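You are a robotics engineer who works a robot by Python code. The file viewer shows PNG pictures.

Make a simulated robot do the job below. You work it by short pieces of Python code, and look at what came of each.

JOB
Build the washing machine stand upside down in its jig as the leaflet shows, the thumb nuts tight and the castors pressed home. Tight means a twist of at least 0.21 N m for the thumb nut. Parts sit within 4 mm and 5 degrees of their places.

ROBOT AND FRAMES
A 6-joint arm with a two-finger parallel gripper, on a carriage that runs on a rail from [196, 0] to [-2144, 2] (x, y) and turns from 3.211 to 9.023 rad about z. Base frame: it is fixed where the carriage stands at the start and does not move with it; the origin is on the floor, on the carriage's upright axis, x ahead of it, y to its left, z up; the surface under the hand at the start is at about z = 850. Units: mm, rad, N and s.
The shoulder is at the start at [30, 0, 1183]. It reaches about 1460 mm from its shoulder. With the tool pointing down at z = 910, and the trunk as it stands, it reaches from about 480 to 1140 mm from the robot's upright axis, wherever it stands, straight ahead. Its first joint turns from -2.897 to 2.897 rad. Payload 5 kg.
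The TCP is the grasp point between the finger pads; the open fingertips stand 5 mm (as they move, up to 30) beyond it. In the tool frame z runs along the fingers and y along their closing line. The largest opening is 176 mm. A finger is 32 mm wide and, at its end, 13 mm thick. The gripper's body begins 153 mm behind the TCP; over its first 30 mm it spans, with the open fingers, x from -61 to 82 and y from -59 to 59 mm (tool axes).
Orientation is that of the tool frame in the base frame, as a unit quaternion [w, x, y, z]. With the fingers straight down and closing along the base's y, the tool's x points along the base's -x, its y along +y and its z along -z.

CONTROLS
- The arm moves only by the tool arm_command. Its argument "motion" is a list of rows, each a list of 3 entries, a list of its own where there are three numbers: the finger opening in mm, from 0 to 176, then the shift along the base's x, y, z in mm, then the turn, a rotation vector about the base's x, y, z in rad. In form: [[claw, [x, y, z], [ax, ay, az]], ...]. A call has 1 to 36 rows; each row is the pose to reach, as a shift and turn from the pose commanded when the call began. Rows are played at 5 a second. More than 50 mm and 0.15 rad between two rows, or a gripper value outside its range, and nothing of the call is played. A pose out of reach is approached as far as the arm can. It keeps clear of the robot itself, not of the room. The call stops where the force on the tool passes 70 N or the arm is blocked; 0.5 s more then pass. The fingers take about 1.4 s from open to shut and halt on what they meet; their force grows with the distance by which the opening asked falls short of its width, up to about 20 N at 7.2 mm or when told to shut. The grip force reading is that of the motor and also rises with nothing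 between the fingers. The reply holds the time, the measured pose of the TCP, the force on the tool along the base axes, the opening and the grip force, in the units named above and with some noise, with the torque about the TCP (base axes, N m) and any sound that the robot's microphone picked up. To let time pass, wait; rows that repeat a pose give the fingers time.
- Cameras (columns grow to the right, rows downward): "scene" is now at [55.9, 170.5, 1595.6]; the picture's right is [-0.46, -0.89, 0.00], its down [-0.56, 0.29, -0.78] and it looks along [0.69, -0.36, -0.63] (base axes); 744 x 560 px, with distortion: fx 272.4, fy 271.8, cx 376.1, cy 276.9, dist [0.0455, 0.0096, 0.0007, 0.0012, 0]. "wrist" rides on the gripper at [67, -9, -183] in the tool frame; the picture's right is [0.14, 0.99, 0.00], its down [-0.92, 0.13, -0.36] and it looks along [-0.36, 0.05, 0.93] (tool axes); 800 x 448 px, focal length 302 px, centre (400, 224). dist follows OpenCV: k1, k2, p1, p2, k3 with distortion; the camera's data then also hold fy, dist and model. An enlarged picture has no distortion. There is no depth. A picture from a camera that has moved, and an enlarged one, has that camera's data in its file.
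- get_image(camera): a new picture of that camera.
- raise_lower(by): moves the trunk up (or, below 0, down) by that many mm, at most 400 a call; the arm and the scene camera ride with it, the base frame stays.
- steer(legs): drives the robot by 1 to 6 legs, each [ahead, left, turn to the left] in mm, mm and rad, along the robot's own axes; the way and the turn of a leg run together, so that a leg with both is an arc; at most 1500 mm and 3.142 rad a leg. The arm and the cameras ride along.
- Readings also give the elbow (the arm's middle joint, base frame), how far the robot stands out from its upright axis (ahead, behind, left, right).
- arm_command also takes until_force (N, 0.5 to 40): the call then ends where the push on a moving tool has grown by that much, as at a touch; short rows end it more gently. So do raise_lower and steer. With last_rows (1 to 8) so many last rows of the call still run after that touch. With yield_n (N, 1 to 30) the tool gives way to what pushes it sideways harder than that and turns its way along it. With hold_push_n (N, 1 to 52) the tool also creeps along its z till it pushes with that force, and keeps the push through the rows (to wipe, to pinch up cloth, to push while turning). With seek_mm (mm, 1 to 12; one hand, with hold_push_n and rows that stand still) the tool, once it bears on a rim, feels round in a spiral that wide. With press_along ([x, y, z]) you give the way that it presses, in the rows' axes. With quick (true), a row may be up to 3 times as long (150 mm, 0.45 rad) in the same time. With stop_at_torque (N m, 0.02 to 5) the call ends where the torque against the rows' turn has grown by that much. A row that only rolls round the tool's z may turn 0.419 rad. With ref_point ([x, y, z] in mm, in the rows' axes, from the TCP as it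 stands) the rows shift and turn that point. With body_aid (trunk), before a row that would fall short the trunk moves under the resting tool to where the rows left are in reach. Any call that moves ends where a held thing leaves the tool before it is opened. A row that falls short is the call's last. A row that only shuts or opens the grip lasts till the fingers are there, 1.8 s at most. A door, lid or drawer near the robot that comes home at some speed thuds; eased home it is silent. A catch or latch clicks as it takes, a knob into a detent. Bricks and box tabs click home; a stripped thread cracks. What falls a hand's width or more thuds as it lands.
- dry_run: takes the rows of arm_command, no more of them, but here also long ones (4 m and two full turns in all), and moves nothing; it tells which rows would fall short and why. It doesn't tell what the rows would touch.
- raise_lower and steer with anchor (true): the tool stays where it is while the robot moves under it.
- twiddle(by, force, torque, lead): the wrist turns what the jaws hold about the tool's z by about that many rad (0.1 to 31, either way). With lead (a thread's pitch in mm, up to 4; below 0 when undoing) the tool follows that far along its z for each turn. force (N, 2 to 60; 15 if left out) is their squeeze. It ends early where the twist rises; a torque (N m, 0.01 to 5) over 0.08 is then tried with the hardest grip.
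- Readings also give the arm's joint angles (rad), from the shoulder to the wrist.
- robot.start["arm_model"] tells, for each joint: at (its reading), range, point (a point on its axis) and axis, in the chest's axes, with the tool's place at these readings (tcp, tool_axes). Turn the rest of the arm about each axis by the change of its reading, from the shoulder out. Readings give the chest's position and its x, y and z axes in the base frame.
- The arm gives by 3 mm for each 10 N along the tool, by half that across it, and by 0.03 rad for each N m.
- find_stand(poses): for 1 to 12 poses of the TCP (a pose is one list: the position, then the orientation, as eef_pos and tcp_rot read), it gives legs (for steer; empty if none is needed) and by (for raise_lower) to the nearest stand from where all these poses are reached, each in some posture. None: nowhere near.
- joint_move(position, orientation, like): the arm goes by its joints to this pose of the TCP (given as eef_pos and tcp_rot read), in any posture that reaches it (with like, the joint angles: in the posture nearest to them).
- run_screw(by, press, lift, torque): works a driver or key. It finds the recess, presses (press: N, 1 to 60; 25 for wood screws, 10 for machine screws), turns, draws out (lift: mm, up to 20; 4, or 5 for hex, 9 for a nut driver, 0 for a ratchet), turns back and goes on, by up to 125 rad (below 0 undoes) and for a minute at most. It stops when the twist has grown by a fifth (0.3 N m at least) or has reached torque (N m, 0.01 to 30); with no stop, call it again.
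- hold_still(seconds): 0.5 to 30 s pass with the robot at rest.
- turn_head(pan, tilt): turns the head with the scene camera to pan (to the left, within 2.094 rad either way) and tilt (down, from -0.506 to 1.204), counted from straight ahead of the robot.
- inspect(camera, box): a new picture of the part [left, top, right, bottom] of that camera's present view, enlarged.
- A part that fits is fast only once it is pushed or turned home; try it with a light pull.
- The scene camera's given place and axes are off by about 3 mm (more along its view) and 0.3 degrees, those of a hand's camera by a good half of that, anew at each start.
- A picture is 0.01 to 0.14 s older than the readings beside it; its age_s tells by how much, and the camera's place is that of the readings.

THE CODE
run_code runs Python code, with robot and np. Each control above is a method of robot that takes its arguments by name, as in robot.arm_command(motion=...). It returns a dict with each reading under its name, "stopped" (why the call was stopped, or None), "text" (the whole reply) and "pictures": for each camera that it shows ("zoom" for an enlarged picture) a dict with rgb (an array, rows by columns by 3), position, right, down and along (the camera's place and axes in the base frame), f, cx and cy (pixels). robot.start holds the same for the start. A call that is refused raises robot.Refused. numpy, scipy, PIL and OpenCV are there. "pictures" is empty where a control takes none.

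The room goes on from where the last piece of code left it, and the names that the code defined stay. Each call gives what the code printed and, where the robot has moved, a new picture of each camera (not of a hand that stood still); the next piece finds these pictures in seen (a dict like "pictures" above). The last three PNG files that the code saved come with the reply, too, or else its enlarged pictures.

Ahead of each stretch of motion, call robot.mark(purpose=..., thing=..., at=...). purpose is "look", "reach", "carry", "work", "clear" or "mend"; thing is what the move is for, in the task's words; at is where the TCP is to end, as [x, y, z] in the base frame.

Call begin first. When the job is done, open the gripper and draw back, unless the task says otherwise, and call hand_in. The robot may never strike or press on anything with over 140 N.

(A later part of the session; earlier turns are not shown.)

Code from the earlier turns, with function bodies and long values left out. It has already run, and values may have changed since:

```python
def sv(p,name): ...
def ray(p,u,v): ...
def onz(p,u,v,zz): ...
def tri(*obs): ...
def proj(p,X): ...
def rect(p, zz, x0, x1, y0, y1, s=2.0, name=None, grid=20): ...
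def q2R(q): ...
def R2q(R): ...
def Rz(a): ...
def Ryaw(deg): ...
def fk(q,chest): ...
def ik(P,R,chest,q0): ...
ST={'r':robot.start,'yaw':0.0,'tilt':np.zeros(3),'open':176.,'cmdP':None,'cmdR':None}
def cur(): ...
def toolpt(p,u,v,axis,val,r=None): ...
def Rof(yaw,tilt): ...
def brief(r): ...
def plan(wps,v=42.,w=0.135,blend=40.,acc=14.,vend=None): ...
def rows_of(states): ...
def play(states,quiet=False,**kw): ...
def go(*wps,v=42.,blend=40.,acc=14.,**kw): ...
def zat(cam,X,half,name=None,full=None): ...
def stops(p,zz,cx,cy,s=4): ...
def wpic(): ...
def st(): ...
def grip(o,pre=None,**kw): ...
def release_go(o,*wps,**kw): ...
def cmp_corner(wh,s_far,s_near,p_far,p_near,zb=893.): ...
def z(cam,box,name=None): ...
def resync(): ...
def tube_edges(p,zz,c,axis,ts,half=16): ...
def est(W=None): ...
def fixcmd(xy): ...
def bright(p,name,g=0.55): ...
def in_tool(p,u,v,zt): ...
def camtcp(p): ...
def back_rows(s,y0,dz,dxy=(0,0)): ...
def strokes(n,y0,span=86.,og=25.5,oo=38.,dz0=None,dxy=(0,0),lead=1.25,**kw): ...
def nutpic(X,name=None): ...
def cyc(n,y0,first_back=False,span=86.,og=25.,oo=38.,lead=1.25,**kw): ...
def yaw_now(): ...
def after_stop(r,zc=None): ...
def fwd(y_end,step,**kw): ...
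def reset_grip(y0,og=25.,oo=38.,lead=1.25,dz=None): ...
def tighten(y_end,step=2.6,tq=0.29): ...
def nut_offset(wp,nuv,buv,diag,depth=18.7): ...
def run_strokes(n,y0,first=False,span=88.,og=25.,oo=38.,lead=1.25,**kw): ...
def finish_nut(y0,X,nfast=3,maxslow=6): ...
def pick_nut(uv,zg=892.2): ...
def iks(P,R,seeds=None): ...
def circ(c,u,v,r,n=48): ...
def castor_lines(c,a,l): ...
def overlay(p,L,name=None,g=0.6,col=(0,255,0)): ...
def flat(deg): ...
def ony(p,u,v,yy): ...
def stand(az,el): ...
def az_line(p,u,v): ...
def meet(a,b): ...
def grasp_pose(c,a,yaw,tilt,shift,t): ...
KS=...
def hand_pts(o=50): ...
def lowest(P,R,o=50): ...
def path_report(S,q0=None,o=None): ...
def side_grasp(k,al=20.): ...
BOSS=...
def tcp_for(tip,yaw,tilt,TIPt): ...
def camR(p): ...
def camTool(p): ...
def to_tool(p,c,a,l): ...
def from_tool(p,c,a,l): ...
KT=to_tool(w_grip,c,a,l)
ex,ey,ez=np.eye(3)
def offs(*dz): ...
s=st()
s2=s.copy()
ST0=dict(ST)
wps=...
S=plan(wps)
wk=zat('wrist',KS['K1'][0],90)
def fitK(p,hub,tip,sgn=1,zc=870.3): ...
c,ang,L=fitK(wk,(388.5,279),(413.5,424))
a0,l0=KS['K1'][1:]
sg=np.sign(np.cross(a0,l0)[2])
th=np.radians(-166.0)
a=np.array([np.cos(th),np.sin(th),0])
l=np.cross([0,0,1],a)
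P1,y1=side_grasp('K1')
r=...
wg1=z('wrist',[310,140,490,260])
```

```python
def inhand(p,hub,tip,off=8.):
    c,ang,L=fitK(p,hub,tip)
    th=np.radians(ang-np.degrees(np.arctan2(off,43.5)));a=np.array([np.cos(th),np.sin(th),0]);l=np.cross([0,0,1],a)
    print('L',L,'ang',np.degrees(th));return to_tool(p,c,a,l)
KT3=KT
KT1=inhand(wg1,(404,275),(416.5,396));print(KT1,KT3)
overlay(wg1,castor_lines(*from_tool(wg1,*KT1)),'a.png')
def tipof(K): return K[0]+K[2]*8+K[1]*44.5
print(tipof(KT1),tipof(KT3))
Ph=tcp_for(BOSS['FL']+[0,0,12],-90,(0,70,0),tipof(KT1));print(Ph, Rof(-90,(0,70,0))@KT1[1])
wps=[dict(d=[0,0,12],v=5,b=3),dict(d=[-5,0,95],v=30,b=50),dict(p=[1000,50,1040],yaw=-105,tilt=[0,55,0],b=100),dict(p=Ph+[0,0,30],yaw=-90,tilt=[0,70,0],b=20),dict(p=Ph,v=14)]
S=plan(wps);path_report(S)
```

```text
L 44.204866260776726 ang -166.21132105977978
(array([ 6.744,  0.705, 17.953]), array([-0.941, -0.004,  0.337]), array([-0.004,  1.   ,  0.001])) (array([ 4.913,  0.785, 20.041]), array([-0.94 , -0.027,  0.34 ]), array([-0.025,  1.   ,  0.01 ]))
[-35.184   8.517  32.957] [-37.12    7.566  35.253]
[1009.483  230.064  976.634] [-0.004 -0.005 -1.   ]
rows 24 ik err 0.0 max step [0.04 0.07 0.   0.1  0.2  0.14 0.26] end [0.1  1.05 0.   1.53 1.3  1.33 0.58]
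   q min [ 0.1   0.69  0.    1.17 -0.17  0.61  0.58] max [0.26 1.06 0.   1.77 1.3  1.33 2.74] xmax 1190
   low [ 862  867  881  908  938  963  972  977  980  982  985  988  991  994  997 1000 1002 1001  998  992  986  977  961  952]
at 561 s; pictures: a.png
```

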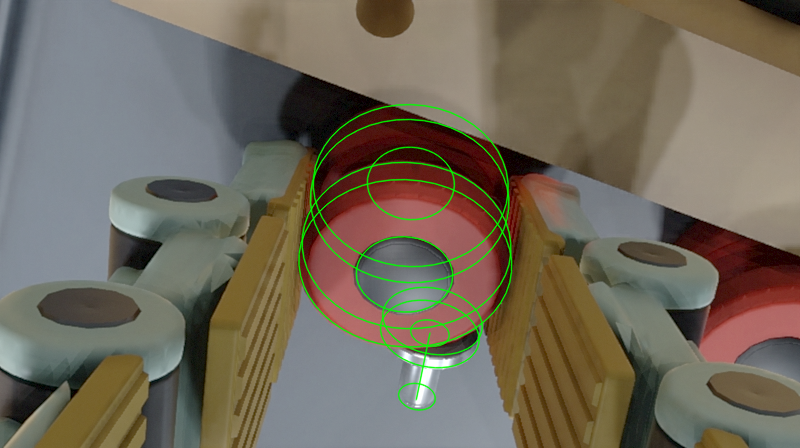

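```python
Ph=tcp_for(BOSS['FL']+[0,0,5.5],-90,(0,70,0),tipof(KT1)+0.7*np.array([-0.36,0.05,0.93]))
robot.mark(purpose='carry',thing='castor 1',at=list(Ph-[0,0,24]))
wps=[dict(d=[0,0,12],v=5,b=3),dict(d=[-5,0,110],v=30,b=50),dict(p=[1000,50,1045],yaw=-105,tilt=[0,55,0],b=100),dict(p=Ph+[0,0,35],yaw=-90,tilt=[0,70,0],b=20),dict(p=Ph,v=12)]
r=go(*wps)
wp=z('wrist',[330,170,490,300]); bright(wp,'a.png',0.6)
c,a,l=from_tool(wp,*KT1)
Hh=BOSS['FL']
overlay(wp,castor_lines(c,a,l)+[circ(Hh,ex,ey,11),circ(Hh,ex,ey,4.25)],'b.png')
print(ST['cmdP'],camtcp(wp),est(), c+l*8+a*44.5, a)
sp=zat('scene',Hh+[0,0,15],30,'c.png')
```

```text
t 566.9 pos [1008.5, 227.1, 970.7] F [-1.0, 0.0, 0.5] T [0.01, -0.02, -0.03] open 38.0 grip 19.7 stop None
   q [0.099, 1.063, 0.0, 1.524, 1.3, 1.33, 0.569] rot err deg [ 0.236 -0.027  0.179]
    ["joints allow a turn about the tool's z of: [2.443, -3.491]"]
[1009.448  229.538  970.594] [1007.44   228.054  968.91 ] [1008.045  227.646  969.886] [1015.922  247.161  924.644] [-0.003 -0.002 -1.   ]
at 567 s; pictures: scene, wrist, a.png, b.png, c.png
```

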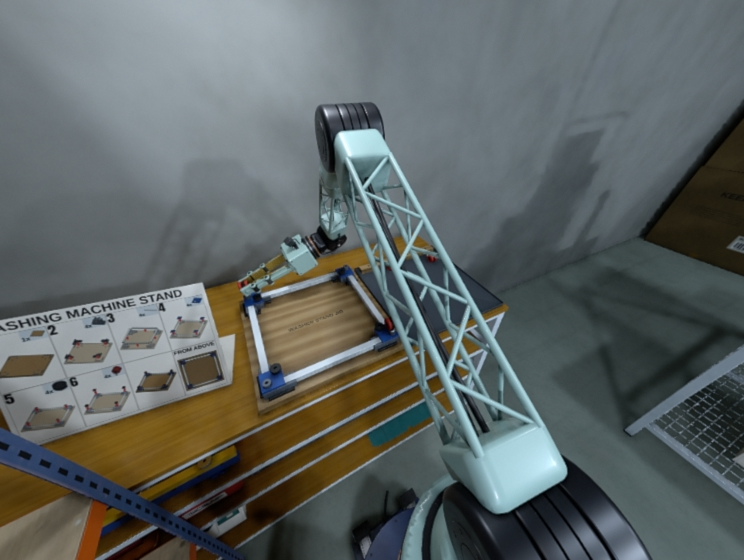

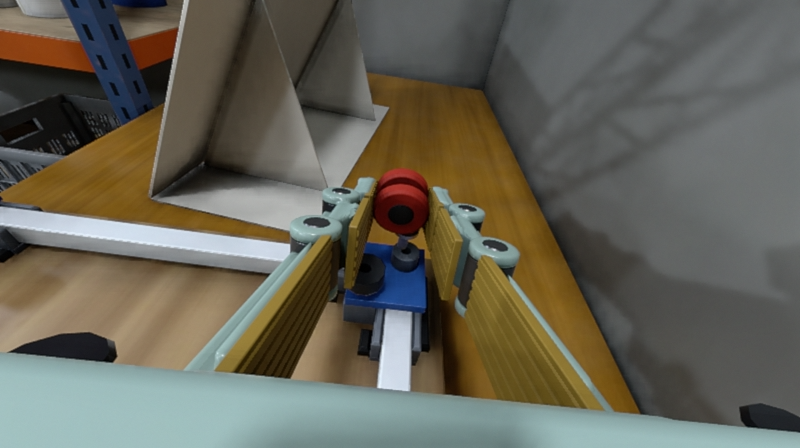

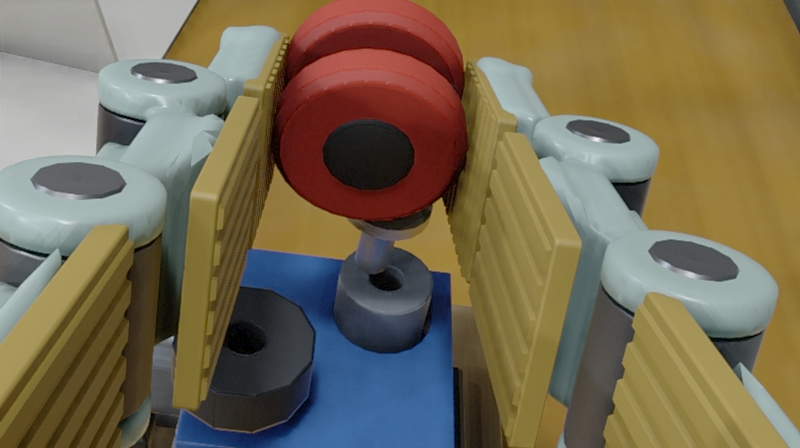

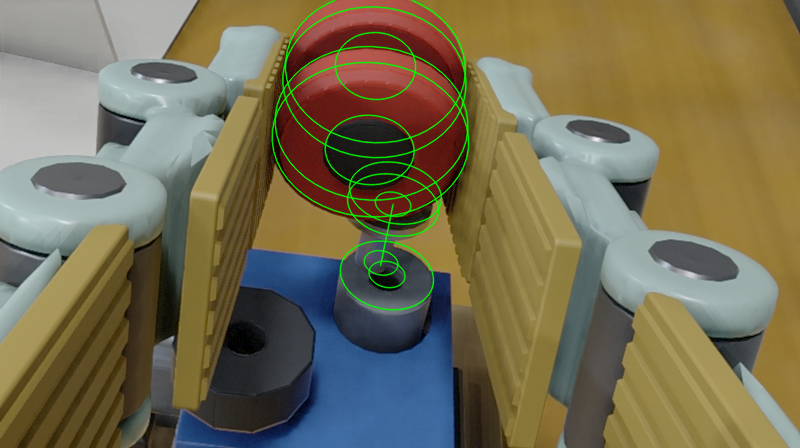

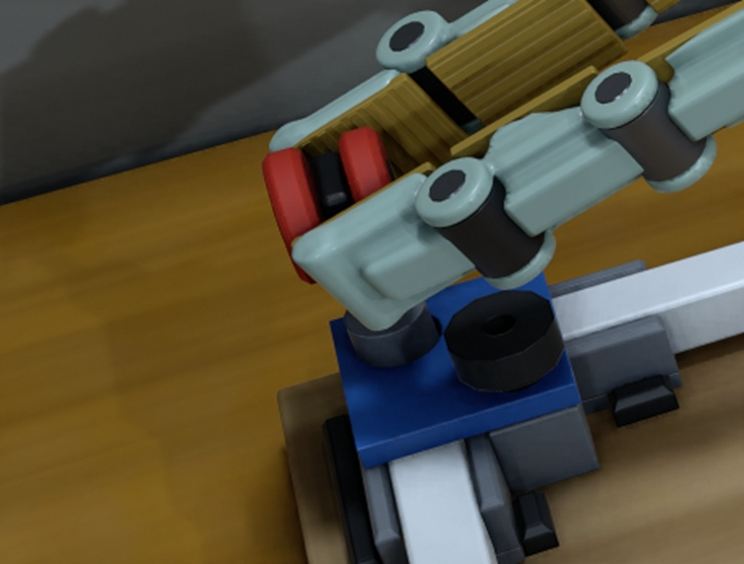

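```python
r=go(dict(d=[3.4,0.3,-0.7],v=3.0,b=1),dict(d=[0,0,-5],v=2.0,b=1),dict(d=[0,0,-18],v=4),until_force=9)
print(r['text'])
wp3=z('wrist',[330,170,490,300]); bright(wp3,'a.png',0.6); print(est())
```

```text
t 568.9 pos [1012.7, 228.6, 948.9] F [-3.1, -1.7, 5.5] T [0.14, -0.27, 0.04] open 38.0 grip 19.1 stop None
   q [0.099, 1.094, 0.0, 1.506, 1.307, 1.328, 0.546] rot err deg [ 0.369 -0.571  0.392]
    ["joints allow a turn about the tool's z of: [2.443, -3.491]", 'heard: snap']
clock: 568.9
eef_pos: [1012.7, 228.6, 948.9]
tcp_rot: [-0.406, 0.574, 0.582, 0.409]
contact_force: [-3.1, -1.7, 5.5]
wrist_torque: [0.14, -0.27, 0.04]
opening: 38.0
grip_force: 19.1
joint angles: [0.099, 1.094, 0.0, 1.506, 1.307, 1.328, 0.546]
elbow: [733.1, -57.3, 1440.0]
joints allow a turn about the tool's z of: [2.443, -3.491]
trunk travel left (down, up): [-150.0, 200.0]
robot x, y, heading: [107.8, -1.9, 0.002]
stands out: [966.0, 2483.0, 358.0, 247.0]
chest position: [107.4, 0.6, 1182.6]
chest axes: [[1.0, 0.0013, 0.0004], [-0.0013, 1.0, 0.0001], [-0.0004, -0.0001, 1.0]]
head pan, tilt: [-0.48, 0.682]
heard: snap
[1012.312  228.008  948.652]
at 569 s; pictures: scene, wrist, a.png
```

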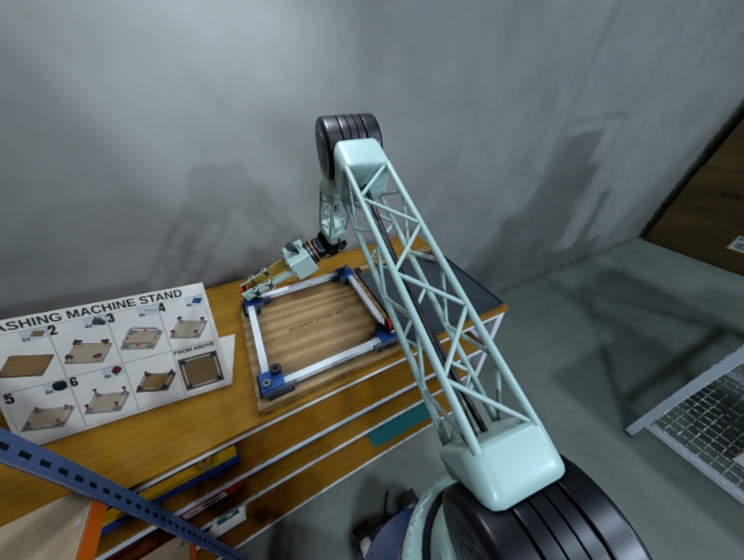

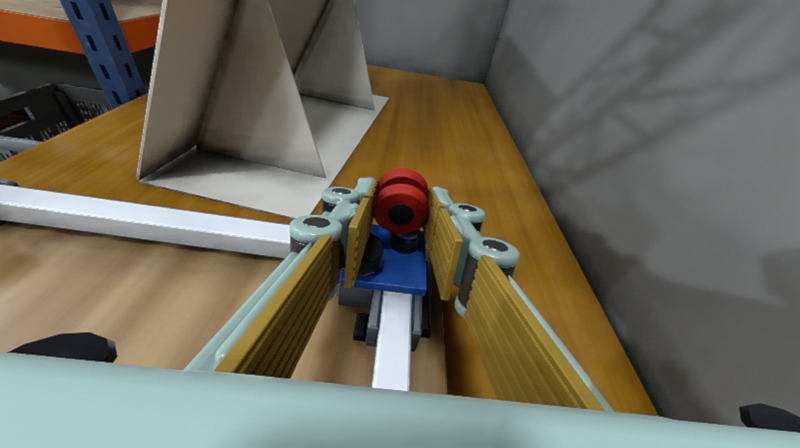

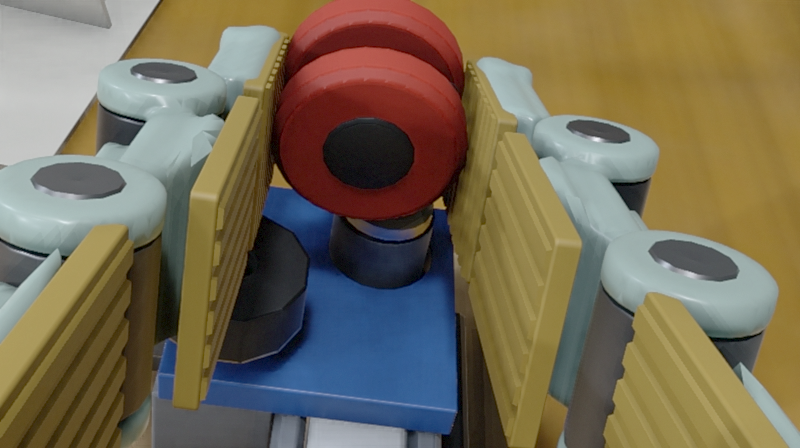

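```python
robot.mark(purpose='work',thing='castor 1',at=[1012.5,228.5,951])
S=st(); r=play(offs(3,6,6,6))
Fz=r['contact_force'][2]
P2,y2=side_grasp('K2');print(P2,y2)
if Fz<-3:
    robot.mark(purpose='clear',thing='castor 1',at=[1010,213,1008])
    s2=st(); s2[7]=51
    o0=ST['open']; ST['open']=51
    wps=[dict(d=[0,-15,55],v=25),dict(p=[1000,-50,1050],yaw=-125,tilt=[0,25,0],b=120),dict(p=P2+[0,0,75],yaw=y2,tilt=[0,-20,0],b=30),dict(p=P2+[0,0,25],v=20)]
    SS=plan(wps); ST['open']=o0
    path_report(SS)
```

```text
t 569.8 pos [1009.7, 228.6, 950.5] F [-4.0, -2.0, -7.0] T [-0.17, -0.33, 0.1] open 38.0 grip 19.7 stop None
   q [0.098, 1.087, 0.0, 1.51, 1.3, 1.319, 0.55] rot err deg [-0.328 -0.551  0.504]
    ['mean force: [-3.37, -2.37, -7.01]', "joints allow a turn about the tool's z of: [2.443, -3.491]"]
[ 993.882 -333.19   890.034] -179.50000000000003
rows 22 ik err 0.0 max step [0.03 0.07 0.   0.13 0.17 0.14 0.23] end [ 0.33  1.1   0.    1.02 -0.12  1.35  2.85]
   q min [ 0.1   0.69  0.    1.01 -0.12  0.64  0.57] max [0.33 1.1  0.   1.74 1.3  1.38 2.85] xmax 1200
   low [ 938  960  981  988  992  996 1000 1004 1005 1004 1001  997  991  984  976  966  956  946  934  911  892  882]
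at 570 s; pictures: scene, wrist
```

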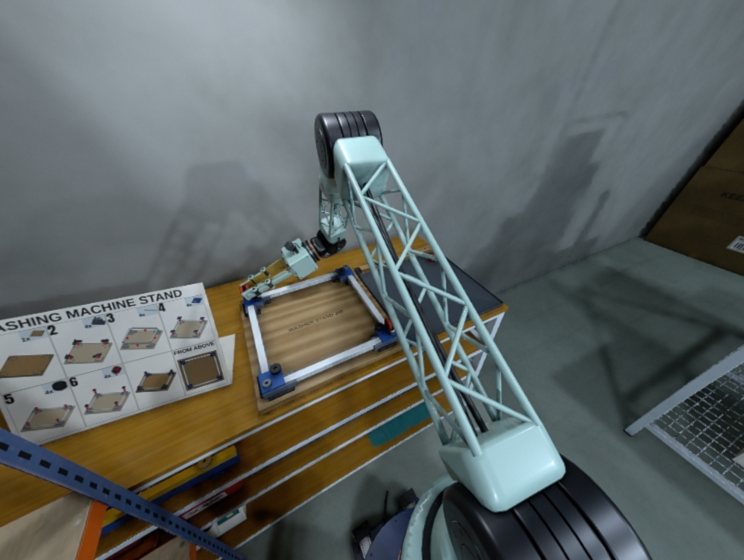

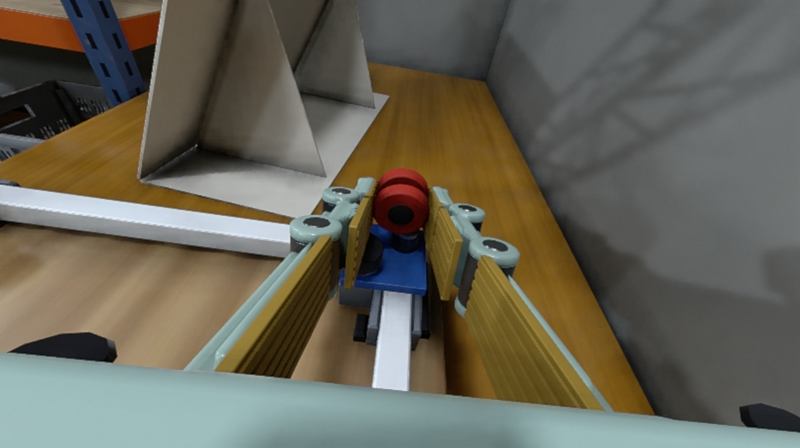

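```python
W=seen['wrist']
for uv in [(487,84),(520,155),(570,255),(610,335),(650,412)]: print(onz(W,*uv,850))
zz=z('wrist',[440,40,800,440]);bright(zz,'a.png',0.6)
```

```text
[1223.193  958.084  850.   ]
[1215.903  559.482  850.   ]
[1216.096  324.811  850.   ]
[1216.177  226.95   850.   ]
[1217.484  165.527  850.   ]
at 570 s; pictures: a.png
```

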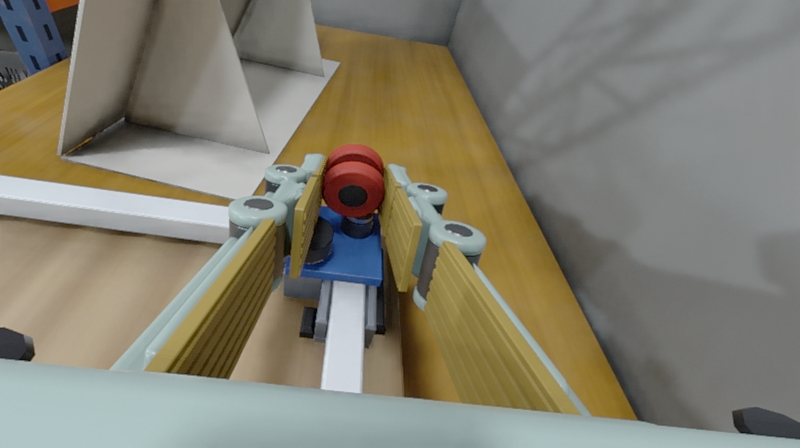

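```python
robot.mark(purpose='clear',thing='castor 1',at=[1012,213,1008])
s=st(); s[2]-=3.5; s[0]-=0.8
s2=s.copy(); s2[7]=51
ST0=dict(ST); ST['cmdP']=s[:3].copy(); ST['open']=51
wps=[dict(d=[0,-15,57],v=25),dict(p=[990,-50,1055],yaw=-125,tilt=[0,25,0],b=120),dict(p=P2+[-3,0,75],yaw=y2,tilt=[0,-20,0],b=30),dict(p=P2+[-1,0,25],v=20)]
S=plan(wps); ST['cmdP']=ST0['cmdP']; ST['open']=ST0['open']
r=play([s,s2]+list(S[:4]))
if not r['stopped']:
    robot.mark(purpose='reach',thing='castor 2',at=list(P2))
    r=play(S[4:])
wk=zat('wrist',KS['K2'][0],90)
overlay(wk,castor_lines(*KS['K2']),'a.png'); bright(wk,'b.png',0.6)
print(ST['cmdP'],est(),camtcp(wk))
```

```text
t 571.7 pos [1008.7, 168.5, 1017.9] F [0.0, 0.4, -0.5] T [0.07, 0.03, 0.07] open 50.5 grip 0.1 stop None
   q [0.15, 0.927, 0.0, 1.621, 1.257, 1.197, 0.642] rot err deg [ 0.312  0.031 -0.031]
    ["joints allow a turn about the tool's z of: [2.269, -3.665]"]
t 575.7 pos [992.5, -330.7, 917.1] F [0.0, -0.4, -0.3] T [0.01, 0.04, 0.0] open 50.5 grip 0.0 stop None
   q [0.332, 1.098, 0.0, 1.028, -0.117, 1.347, 2.843] rot err deg [0.006 0.036 0.197]
    ["joints allow a turn about the tool's z of: [0.175, -5.76]"]
[ 992.882 -333.19   915.034] [ 992.038 -331.455  917.065] [ 991.781 -332.042  916.851]
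at 576 s; pictures: scene, wrist, a.png, b.png
```

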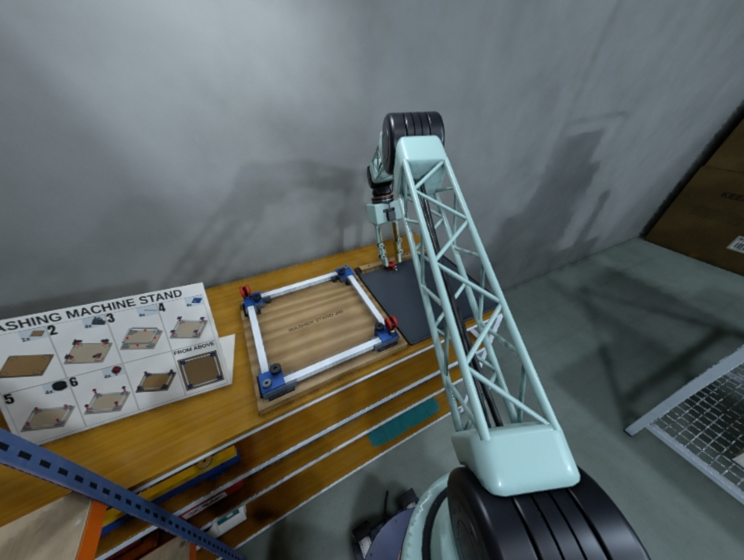

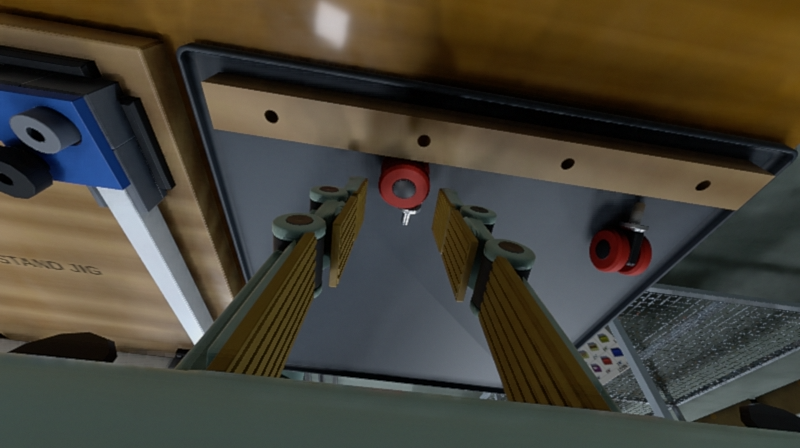

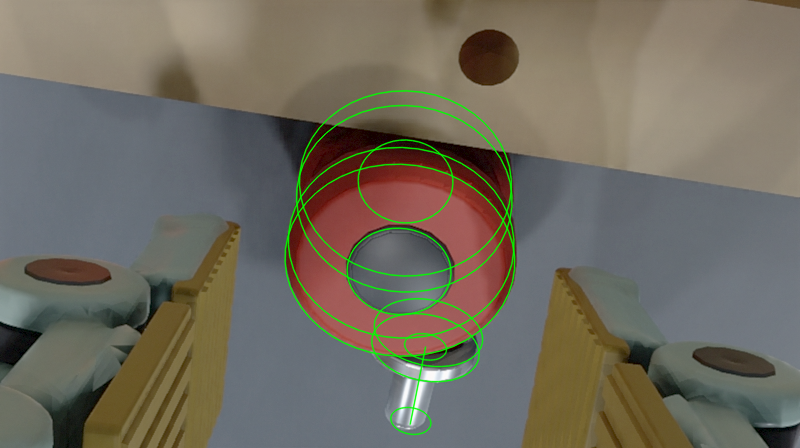

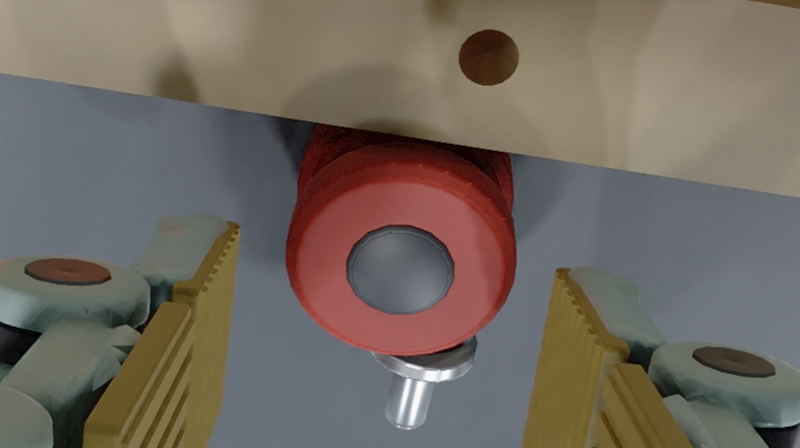

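```python
c,ang,L=fitK(wk,(400,269.5),(405.5,417));print(c,ang,L)
th=np.radians(ang-np.degrees(np.arctan2(8,43.5)));print(np.degrees(th))
th=max(th,np.radians(-180.8))
a=np.array([np.cos(th),np.sin(th),0]);l=np.cross([0,0,1],a)
KS['K2']=(c+[0.2,0,0],a,l)
P2,y2=side_grasp('K2');print(P2,y2)
assert -182<y2<-177
r=go(dict(p=P2+[0,0,4],yaw=y2,v=14),until_force=6)
if not r['stopped']:
    r=grip(0,pre=[dict(p=[P2[0],P2[1],890.2])])
wg2=z('wrist',[310,140,490,260]);bright(wg2,'b.png',0.6)
overlay(wg2,castor_lines(*from_tool(wg2,*KT1)),'a.png');print(est(),camtcp(wg2))
```

```text
[ 993.215 -333.383  870.3  ] -170.61965510351047 43.904196763576316
-181.04036750030497
[ 994.597 -333.399  890.034] -180.8
t 576.9 pos [992.6, -333.6, 894.2] F [-0.7, 1.1, -0.4] T [0.0, 0.05, 0.0] open 50.5 grip 0.1 stop None
   q [0.333, 1.126, 0.0, 1.014, -0.11, 1.339, 2.866] rot err deg [ 0.087  0.148 -0.029]
    ["joints allow a turn about the tool's z of: [0.0, -5.76]"]
t 578.1 pos [993.5, -332.9, 891.9] F [-0.6, 0.2, 0.1] T [0.02, 0.01, 0.01] open 38.2 grip 19.5 stop None
   q [0.333, 1.127, 0.0, 1.014, -0.11, 1.337, 2.866] rot err deg [ 0.087  0.148 -0.029]
    ["joints allow a turn about the tool's z of: [0.0, -5.76]"]
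[ 993.925 -333.077  891.783] [ 994.529 -333.592  891.537]
at 578 s; pictures: scene, wrist, b.png, a.png
```

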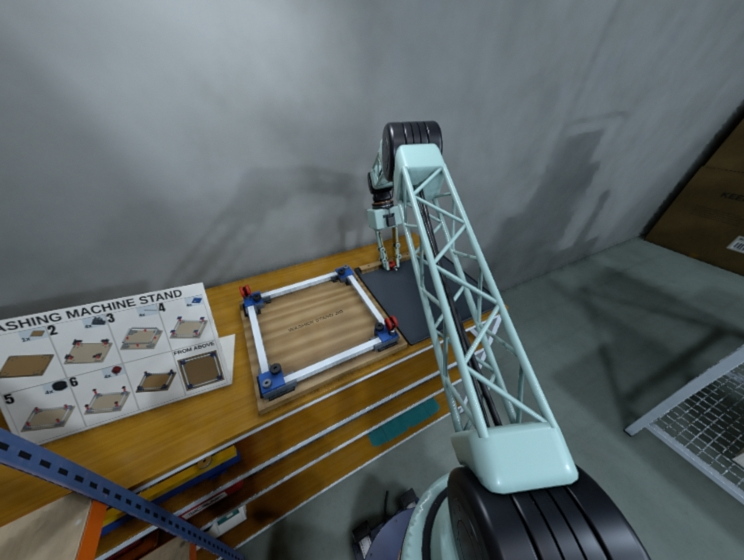

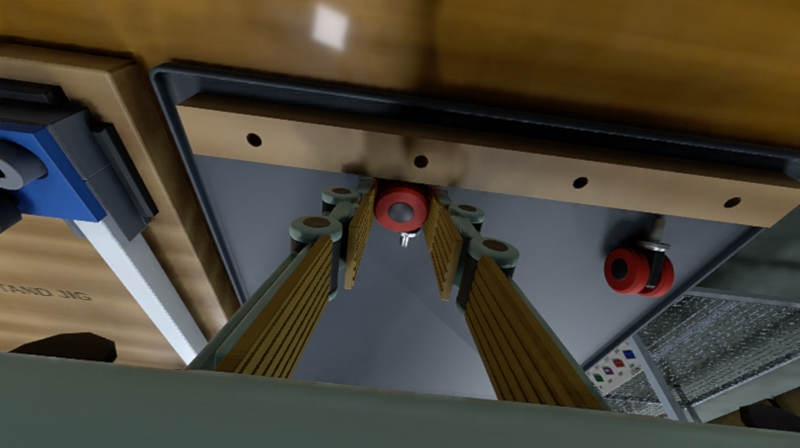

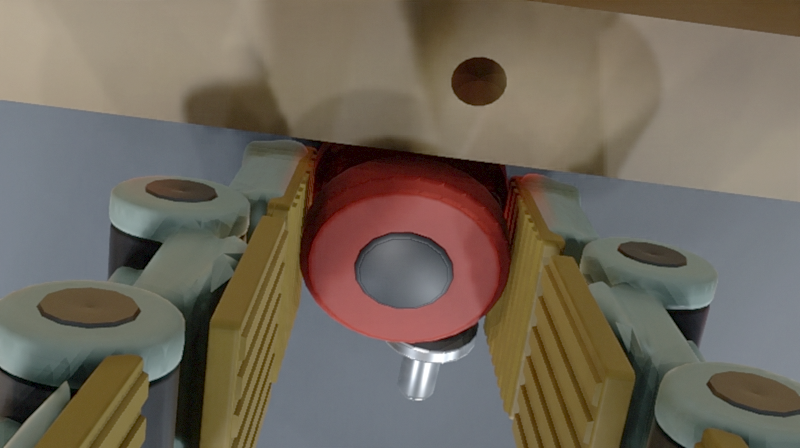

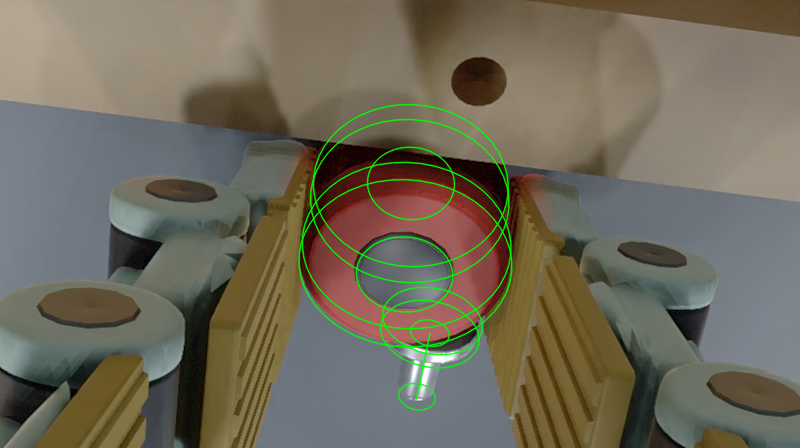

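```python
KT2=inhand(wg2,(404,270),(416,389));print(KT2,tipof(KT2))
for yw in (-176,-175):
    Ph=tcp_for(BOSS['FR']+[0,0,5.5],yw,(0,70,0),tipof(KT2));print(Ph, Rof(yw,(0,70,0))@KT2[1])
    wps=[dict(d=[-1,0,12],v=5,b=3),dict(d=[-10,0,100],v=30,b=50),dict(p=Ph+[0,0,45],yaw=yw,tilt=[0,70,0],b=25),dict(p=Ph,v=12)]
    S=plan(wps);path_report(S)
print(robot.start['arm_model'])
```

```text
L 44.03127262846755 ang -181.08853531159178
(array([ 7.035,  0.698, 20.038]), array([-0.939, -0.007,  0.343]), array([-0.007,  1.   ,  0.001])) [-34.811   8.395  35.331]
[ 995.872 -124.911  970.595] [ 0.001  0.007 -1.   ]
rows 20 ik err 0.0 max step [0.01 0.09 0.   0.14 1.01 0.23 1.  ] end [ 0.26  0.89  0.    2.28  2.81  1.25 -0.01]
   q min [ 0.26  0.65  0.    1.02 -0.11  0.18 -0.01] max [0.33 1.12 0.   2.29 2.81 1.38 2.87] xmax 1200
   low [862 868 882 909 939 962 972 976 975 975 976 977 979 981 984 986 981 967 955 946]
[ 995.755 -125.293  970.595] [ 0.001  0.007 -1.   ]
rows 20 ik err 0.0 max step [0.01 0.09 0.   0.14 0.98 0.22 0.98] end [ 0.27  0.89  0.    2.28  2.78  1.25 -0.01]
   q min [ 0.27  0.65  0.    1.02 -0.11  0.19 -0.01] max [0.33 1.12 0.   2.28 2.78 1.38 2.87] xmax 1200
   low [862 868 882 909 939 962 972 976 975 975 976 977 979 981 984 986 981 967 955 946]
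{'at': [-0.35605, 0.22358, 0.0, 2.07659, 0.0, 0.84142, 0.35587], 'range': [[-2.86234, 2.86234], [-1.46608, 2.05949], [0.0, 0.0], [0.03491, 2.56563], [-2.86234, 2.86234], [-2.00713, 2.00713], [-3.00197, 3.00197]], 'point': [[30.0, 0.0, -178.0], [30.0, 0.0, 0.0], [70.5, 15.1, 190.0], [206.1, 65.5, 623.5], [339.4, 115.0, 556.7], [563.0, 198.2, 343.6], [563.0, 198.2, 273.6]], 'axis': [[0.0, 0.0, -1.0], [-0.3485, 0.9373, 0.0], [0.0, 0.0, 0.0], [-0.3485, 0.9373, 0.0], [0.6989, 0.2599, -0.6663], [-0.3485, 0.9373, 0.0], [0.0001, 0.0, -1.0]], 'slides': [False, False, False, False, False, False, False], 'tcp': [563.0, 198.1, 10.6], 'tool_axes': [[-1.0, 0.0, -0.0001], [0.0, 1.0, 0.0], [0.0001, 0.0, -1.0]]}
at 578 s; pictures: none, as the robot has not moved
```

```python
yw=-176
Ph=tcp_for(BOSS['FR']+[0,0,5.5],yw,(0,70,0),tipof(KT2))
for ym,tm in [(-155,35),(-145,40),(-150,45)]:
    wps=[dict(d=[-1,0,12],v=5,b=3),dict(d=[-10,0,100],v=30,b=50),dict(p=[985,-225,1020],yaw=ym,tilt=[0,tm,0],b=60),dict(p=Ph+[0,0,45],yaw=yw,tilt=[0,70,0],b=25),dict(p=Ph,v=12)]
    S=plan(wps);path_report(S)
def rows_dry(S):
    return robot.dry_run(motion=rows_of(S))['text']
wps=[dict(d=[-1,0,12],v=5,b=3),dict(d=[-10,0,100],v=30,b=50),dict(p=[985,-225,1020],yaw=-150,tilt=[0,40,0],b=60),dict(p=Ph+[0,0,45],yaw=yw,tilt=[0,70,0],b=25),dict(p=Ph,v=12)]
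S=plan(wps+[dict(d=[0,0,-24])]);path_report(S);print(rows_dry(S))
```

```text
rows 21 ik err 0.0 max step [0.04 0.09 0.   0.13 0.51 0.19 0.52] end [ 0.26  0.89  0.    2.28  2.81  1.25 -0.01]
   q min [ 0.26  0.67  0.    1.02 -0.11  0.4  -0.01] max [0.41 1.12 0.   2.29 2.81 1.38 2.87] xmax 1200
   low [862 868 882 909 939 961 972 979 980 981 982 983 985 986 987 988 989 982 967 955 946]
rows 22 ik err 0.0 max step [0.05 0.08 0.   0.12 0.38 0.16 0.41] end [ 0.26  0.89  0.    2.28  2.81  1.25 -0.01]
   q min [ 0.26  0.69  0.    1.02 -0.11  0.48 -0.01] max [0.45 1.12 0.   2.29 2.81 1.38 2.87] xmax 1200
   low [862 868 882 909 939 960 970 977 979 980 981 982 984 985 987 988 989 989 982 967 955 946]
rows 22 ik err 0.0 max step [0.06 0.08 0.   0.12 0.42 0.16 0.45] end [ 0.26  0.89  0.    2.28  2.81  1.25 -0.01]
   q min [ 0.26  0.68  0.    1.02 -0.11  0.44 -0.01] max [0.45 1.12 0.   2.29 2.81 1.37 2.87] xmax 1200
   low [862 867 881 907 936 958 969 976 978 979 980 981 983 985 987 988 989 989 981 966 954 946]
rows 23 ik err 0.0 max step [0.05 0.08 0.   0.12 0.41 0.16 0.44] end [ 0.26  0.93  0.    2.27  2.82  1.28 -0.02]
   q min [ 0.26  0.68  0.    1.02 -0.11  0.44 -0.02] max [0.43 1.12 0.   2.29 2.82 1.38 2.87] xmax 1200
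   low [862 867 880 905 934 957 968 976 979 980 981 982 983 985 987 988 989 989 983 969 953 931 922]
every row is in reach
at 578 s; pictures: scene, wrist
```

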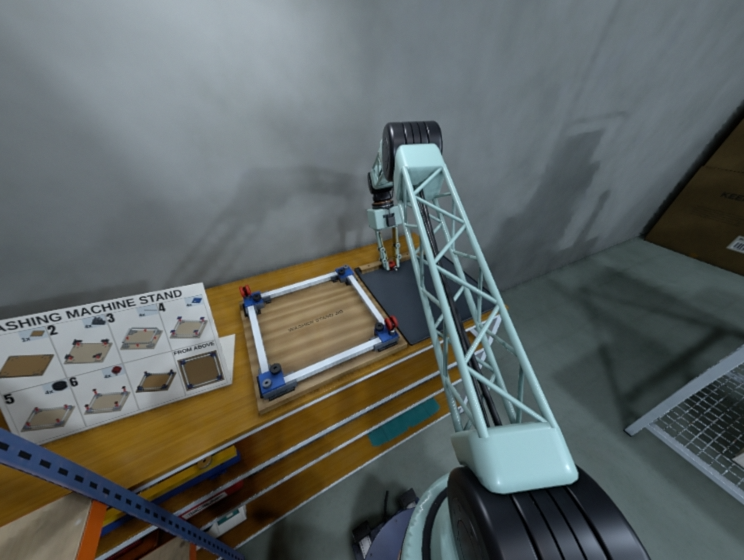

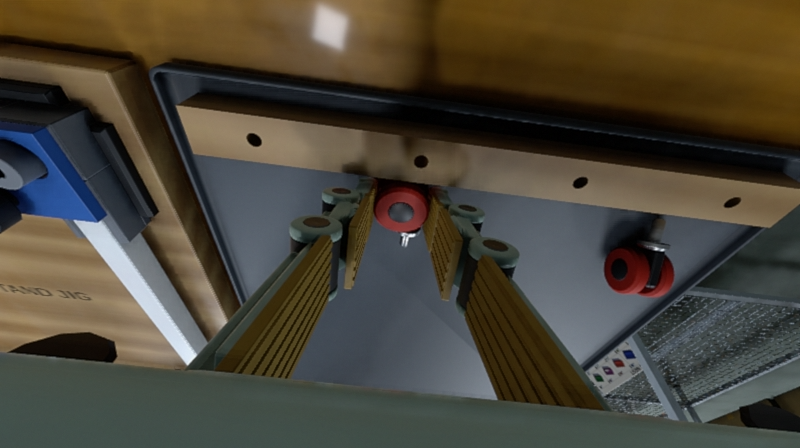

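```python
Ph=Ph+[0.8,0.5,0]
robot.mark(purpose='carry',thing='castor 2',at=list(Ph-[0,0,21]))
wps=[dict(d=[-1,0,12],v=5,b=3),dict(d=[-10,0,100],v=30,b=50),dict(p=[985,-225,1025],yaw=-150,tilt=[0,40,0],b=60),dict(p=Ph+[0,0,45],yaw=yw,tilt=[0,70,0],b=25),dict(p=Ph,v=12)]
r=play(plan(wps,w=0.10))
wp=z('wrist',[330,170,490,300]); bright(wp,'a.png',0.6)
c,a,l=from_tool(wp,*KT2)
Hh=BOSS['FR']
overlay(wp,castor_lines(c,a,l)+[circ(Hh,ex,ey,11),circ(Hh,ex,ey,4.25)],'b.png')
print(ST['cmdP'],camtcp(wp),est(), c+l*8+a*44.5, a)
sp=zat('scene',Hh+[0,0,15],30,'c.png')
```

```text
t 584.0 pos [995.7, -126.0, 970.9] F [-0.9, -0.4, -0.9] T [0.01, 0.01, 0.01] open 38.2 grip 19.4 stop None
   q [0.267, 0.89, 0.0, 2.278, 2.808, 1.244, -0.01] rot err deg [-0.096  0.041  0.131]
    ["joints allow a turn about the tool's z of: [2.967, -2.967]"]
[ 996.672 -124.411  970.595] [ 996.299 -125.052  970.695] [ 996.06  -125.575  970.871] [1018.086 -132.003  925.891] [-0.001  0.003 -1.   ]
at 584 s; pictures: scene, wrist, a.png, b.png, c.png
```

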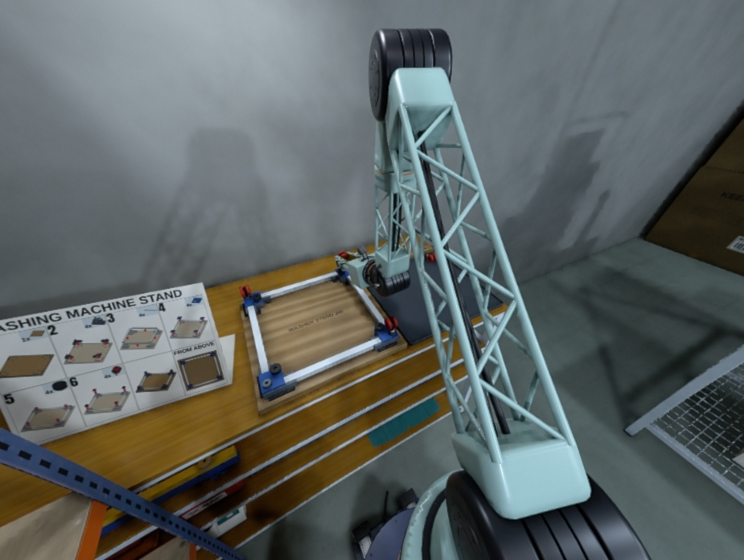

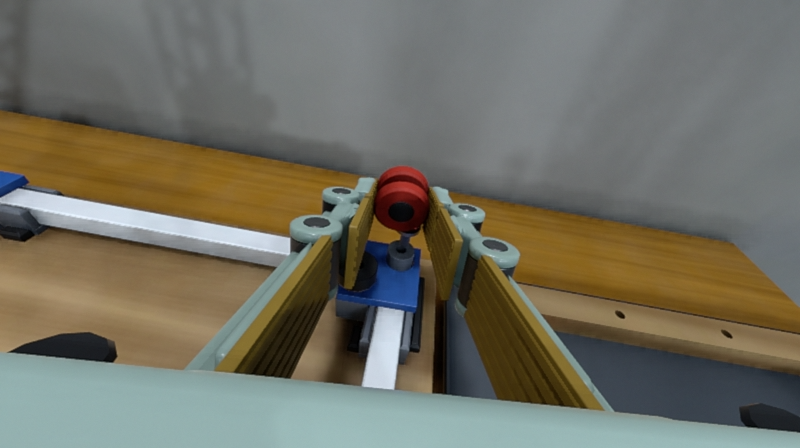

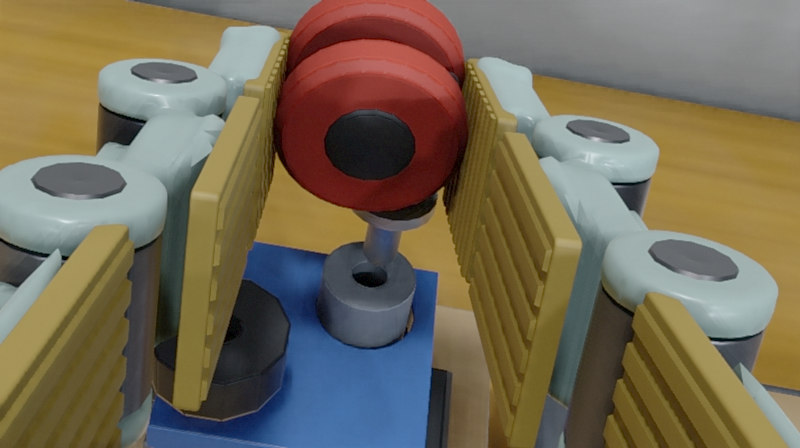

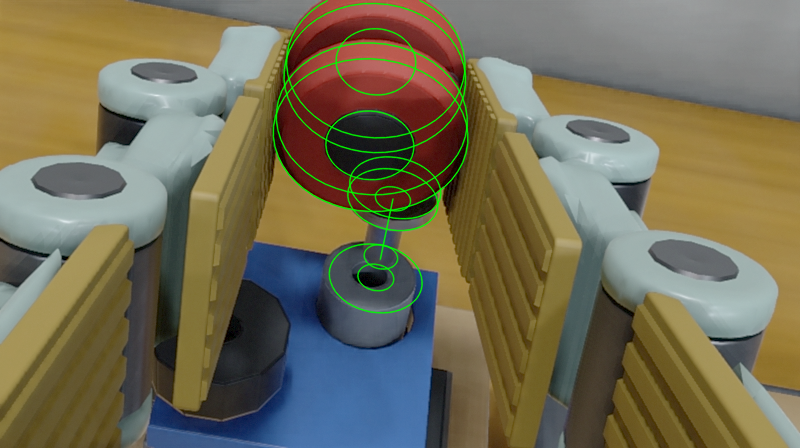

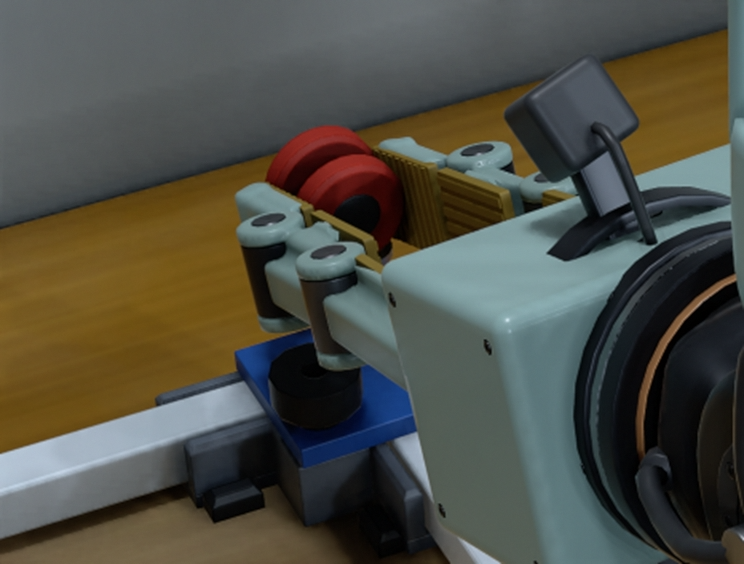

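```python
T=c+l*8+a*43.5
Hm=onz(wp,369.5,275,920.0);Tm=onz(wp,380,256,T[2]);print(Hm,Tm,T)
dd=Hm-Tm;dd[2]=0;print(dd)
assert np.linalg.norm(dd)<3.5
r=go(dict(d=dd+[0,0,-1.5],v=3.0,b=1),dict(d=[0,0,-5],v=2.0,b=1),dict(d=[0,0,-19.3],v=4),until_force=9)
print(r['text'])
wp3=z('wrist',[330,170,490,300]); bright(wp3,'a.png',0.6); print(est())
```

```text
[1018.25  -130.394  920.   ] [1018.169 -131.925  926.89 ] [1018.087 -132.006  926.89 ]
[0.082 1.531 0.   ]
t 586.4 pos [995.0, -124.3, 947.9] F [-3.9, 0.6, -2.8] T [-0.13, 0.02, -0.04] open 38.2 grip 19.2 stop stopped in row 8: the force on the tool changed by as much as was asked; the commanded pose now lies on the row's line, as far along as the tool got
   q [0.264, 0.927, 0.0, 2.272, 2.815, 1.271, -0.024] rot err deg [-0.242  0.449  0.319]
    ["joints allow a turn about the tool's z of: [2.967, -2.967]", 'heard: snap', "stopped in row 8: the force on the tool changed by as much as was asked; the commanded pose now lies on the row's line, as far along as the tool got"]
clock: 586.4
eef_pos: [995.0, -124.3, 947.9]
tcp_rot: [-0.02, 0.821, 0.032, 0.57]
contact_force: [-3.9, 0.6, -2.8]
wrist_torque: [-0.13, 0.02, -0.04]
opening: 38.2
grip_force: 19.2
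joint angles: [0.264, 0.927, 0.0, 2.272, 2.815, 1.271, -0.024]
elbow: [666.1, -141.1, 1534.5]
joints allow a turn about the tool's z of: [2.967, -2.967]
trunk travel left (down, up): [-150.0, 200.0]
robot x, y, heading: [107.8, -1.9, 0.002]
stands out: [922.0, 2483.0, 358.0, 247.0]
chest position: [107.8, 0.7, 1182.5]
chest axes: [[1.0, 0.0014, 0.0001], [-0.0014, 1.0, 0.0], [-0.0001, 0.0, 1.0]]
head pan, tilt: [-0.48, 0.682]
heard: snap
stopped in row 8: the force on the tool changed by as much as was asked; the commanded pose now lies on the row's line, as far along as the tool got
[ 994.958 -123.243  948.089]
at 586 s; pictures: scene, wrist, a.png
```

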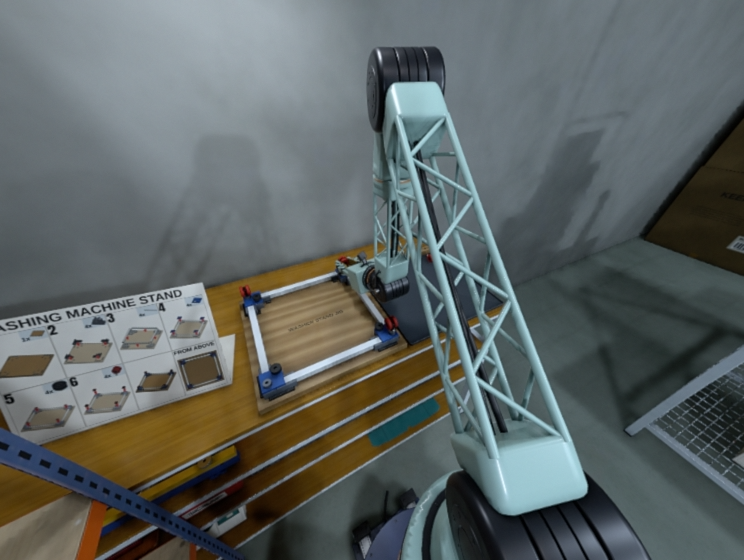

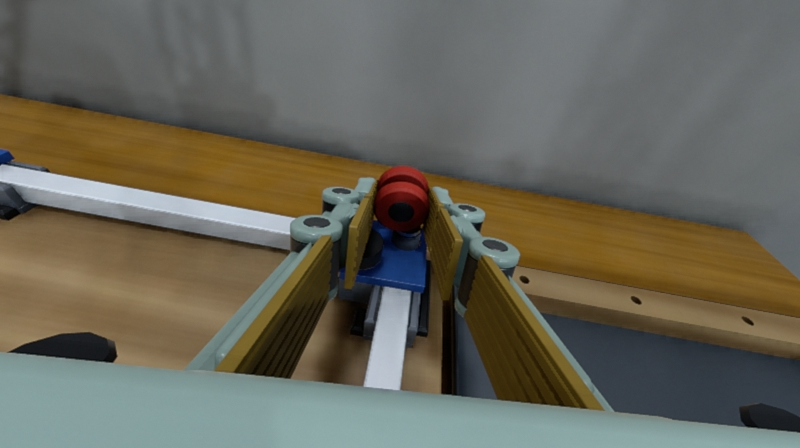

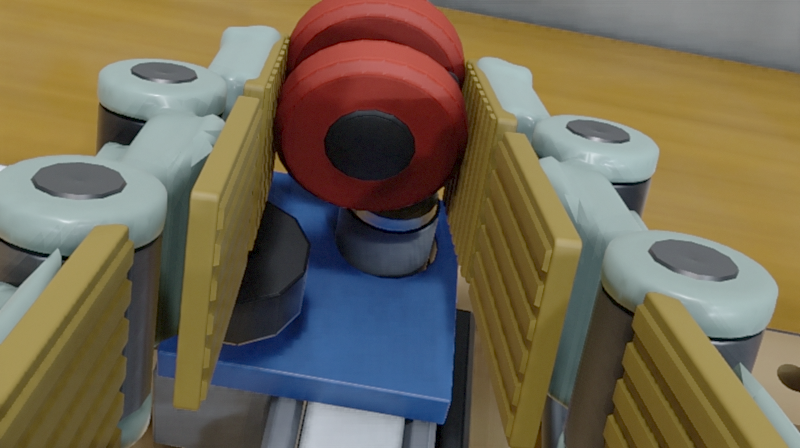

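```python
robot.mark(purpose='work',thing='castor 2',at=[995,-123.5,949])
ST['cmdP']=np.array([996.75,-122.9,948.0]); ST['cmdR']=None
r=robot.arm_command(motion=[[0,[0,0,d],[0,0,0]] for d in (2.5,2.5,2.5)]);ST['r']=r;brief(r)
ST['cmdP']=np.array([996.75,-122.9,950.5])
print(KS['K4'],est())
P4=np.array([943.8,-528,890.6])
o0=ST['open']; ST['open']=51
wps=[dict(d=[-15,0,57],v=25),dict(p=P4+[-15,0,110],yaw=-180,tilt=[0,35,0],o=44,b=80),dict(p=P4+[0,0,35],v=20)]
S=plan(wps); ST['open']=o0; path_report(S)
```

```text
t 587.0 pos [995.7, -123.9, 949.4] F [-4.0, 1.2, -6.5] T [-0.19, 0.05, 0.01] open 38.2 grip 18.9 stop None
   q [0.264, 0.925, 0.0, 2.272, 2.815, 1.267, -0.026] rot err deg [-0.401  0.443  0.347]
    ['mean force: [-3.3, 0.77, -6.08]', "joints allow a turn about the tool's z of: [2.967, -2.967]"]
(array([ 953.3, -528. ,  874.2]), array([ 0.857,  0.   , -0.515]), array([0.515, 0.   , 0.857])) [ 995.814 -123.482  948.845]
rows 16 ik err 0.0 max step [0.06 0.05 0.   0.08 0.27 0.12 0.25] end [0.71 0.86 0.   1.72 1.39 0.39 1.15]
   q min [ 0.26  0.72  0.    1.72  1.28  0.39 -0.02] max [0.72 0.91 0.   2.31 2.82 1.27 1.26] xmax 1028
   low [936 959 979 980 978 976 974 973 971 970 968 960 942 922 902 893]
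at 587 s; pictures: scene, wrist
```

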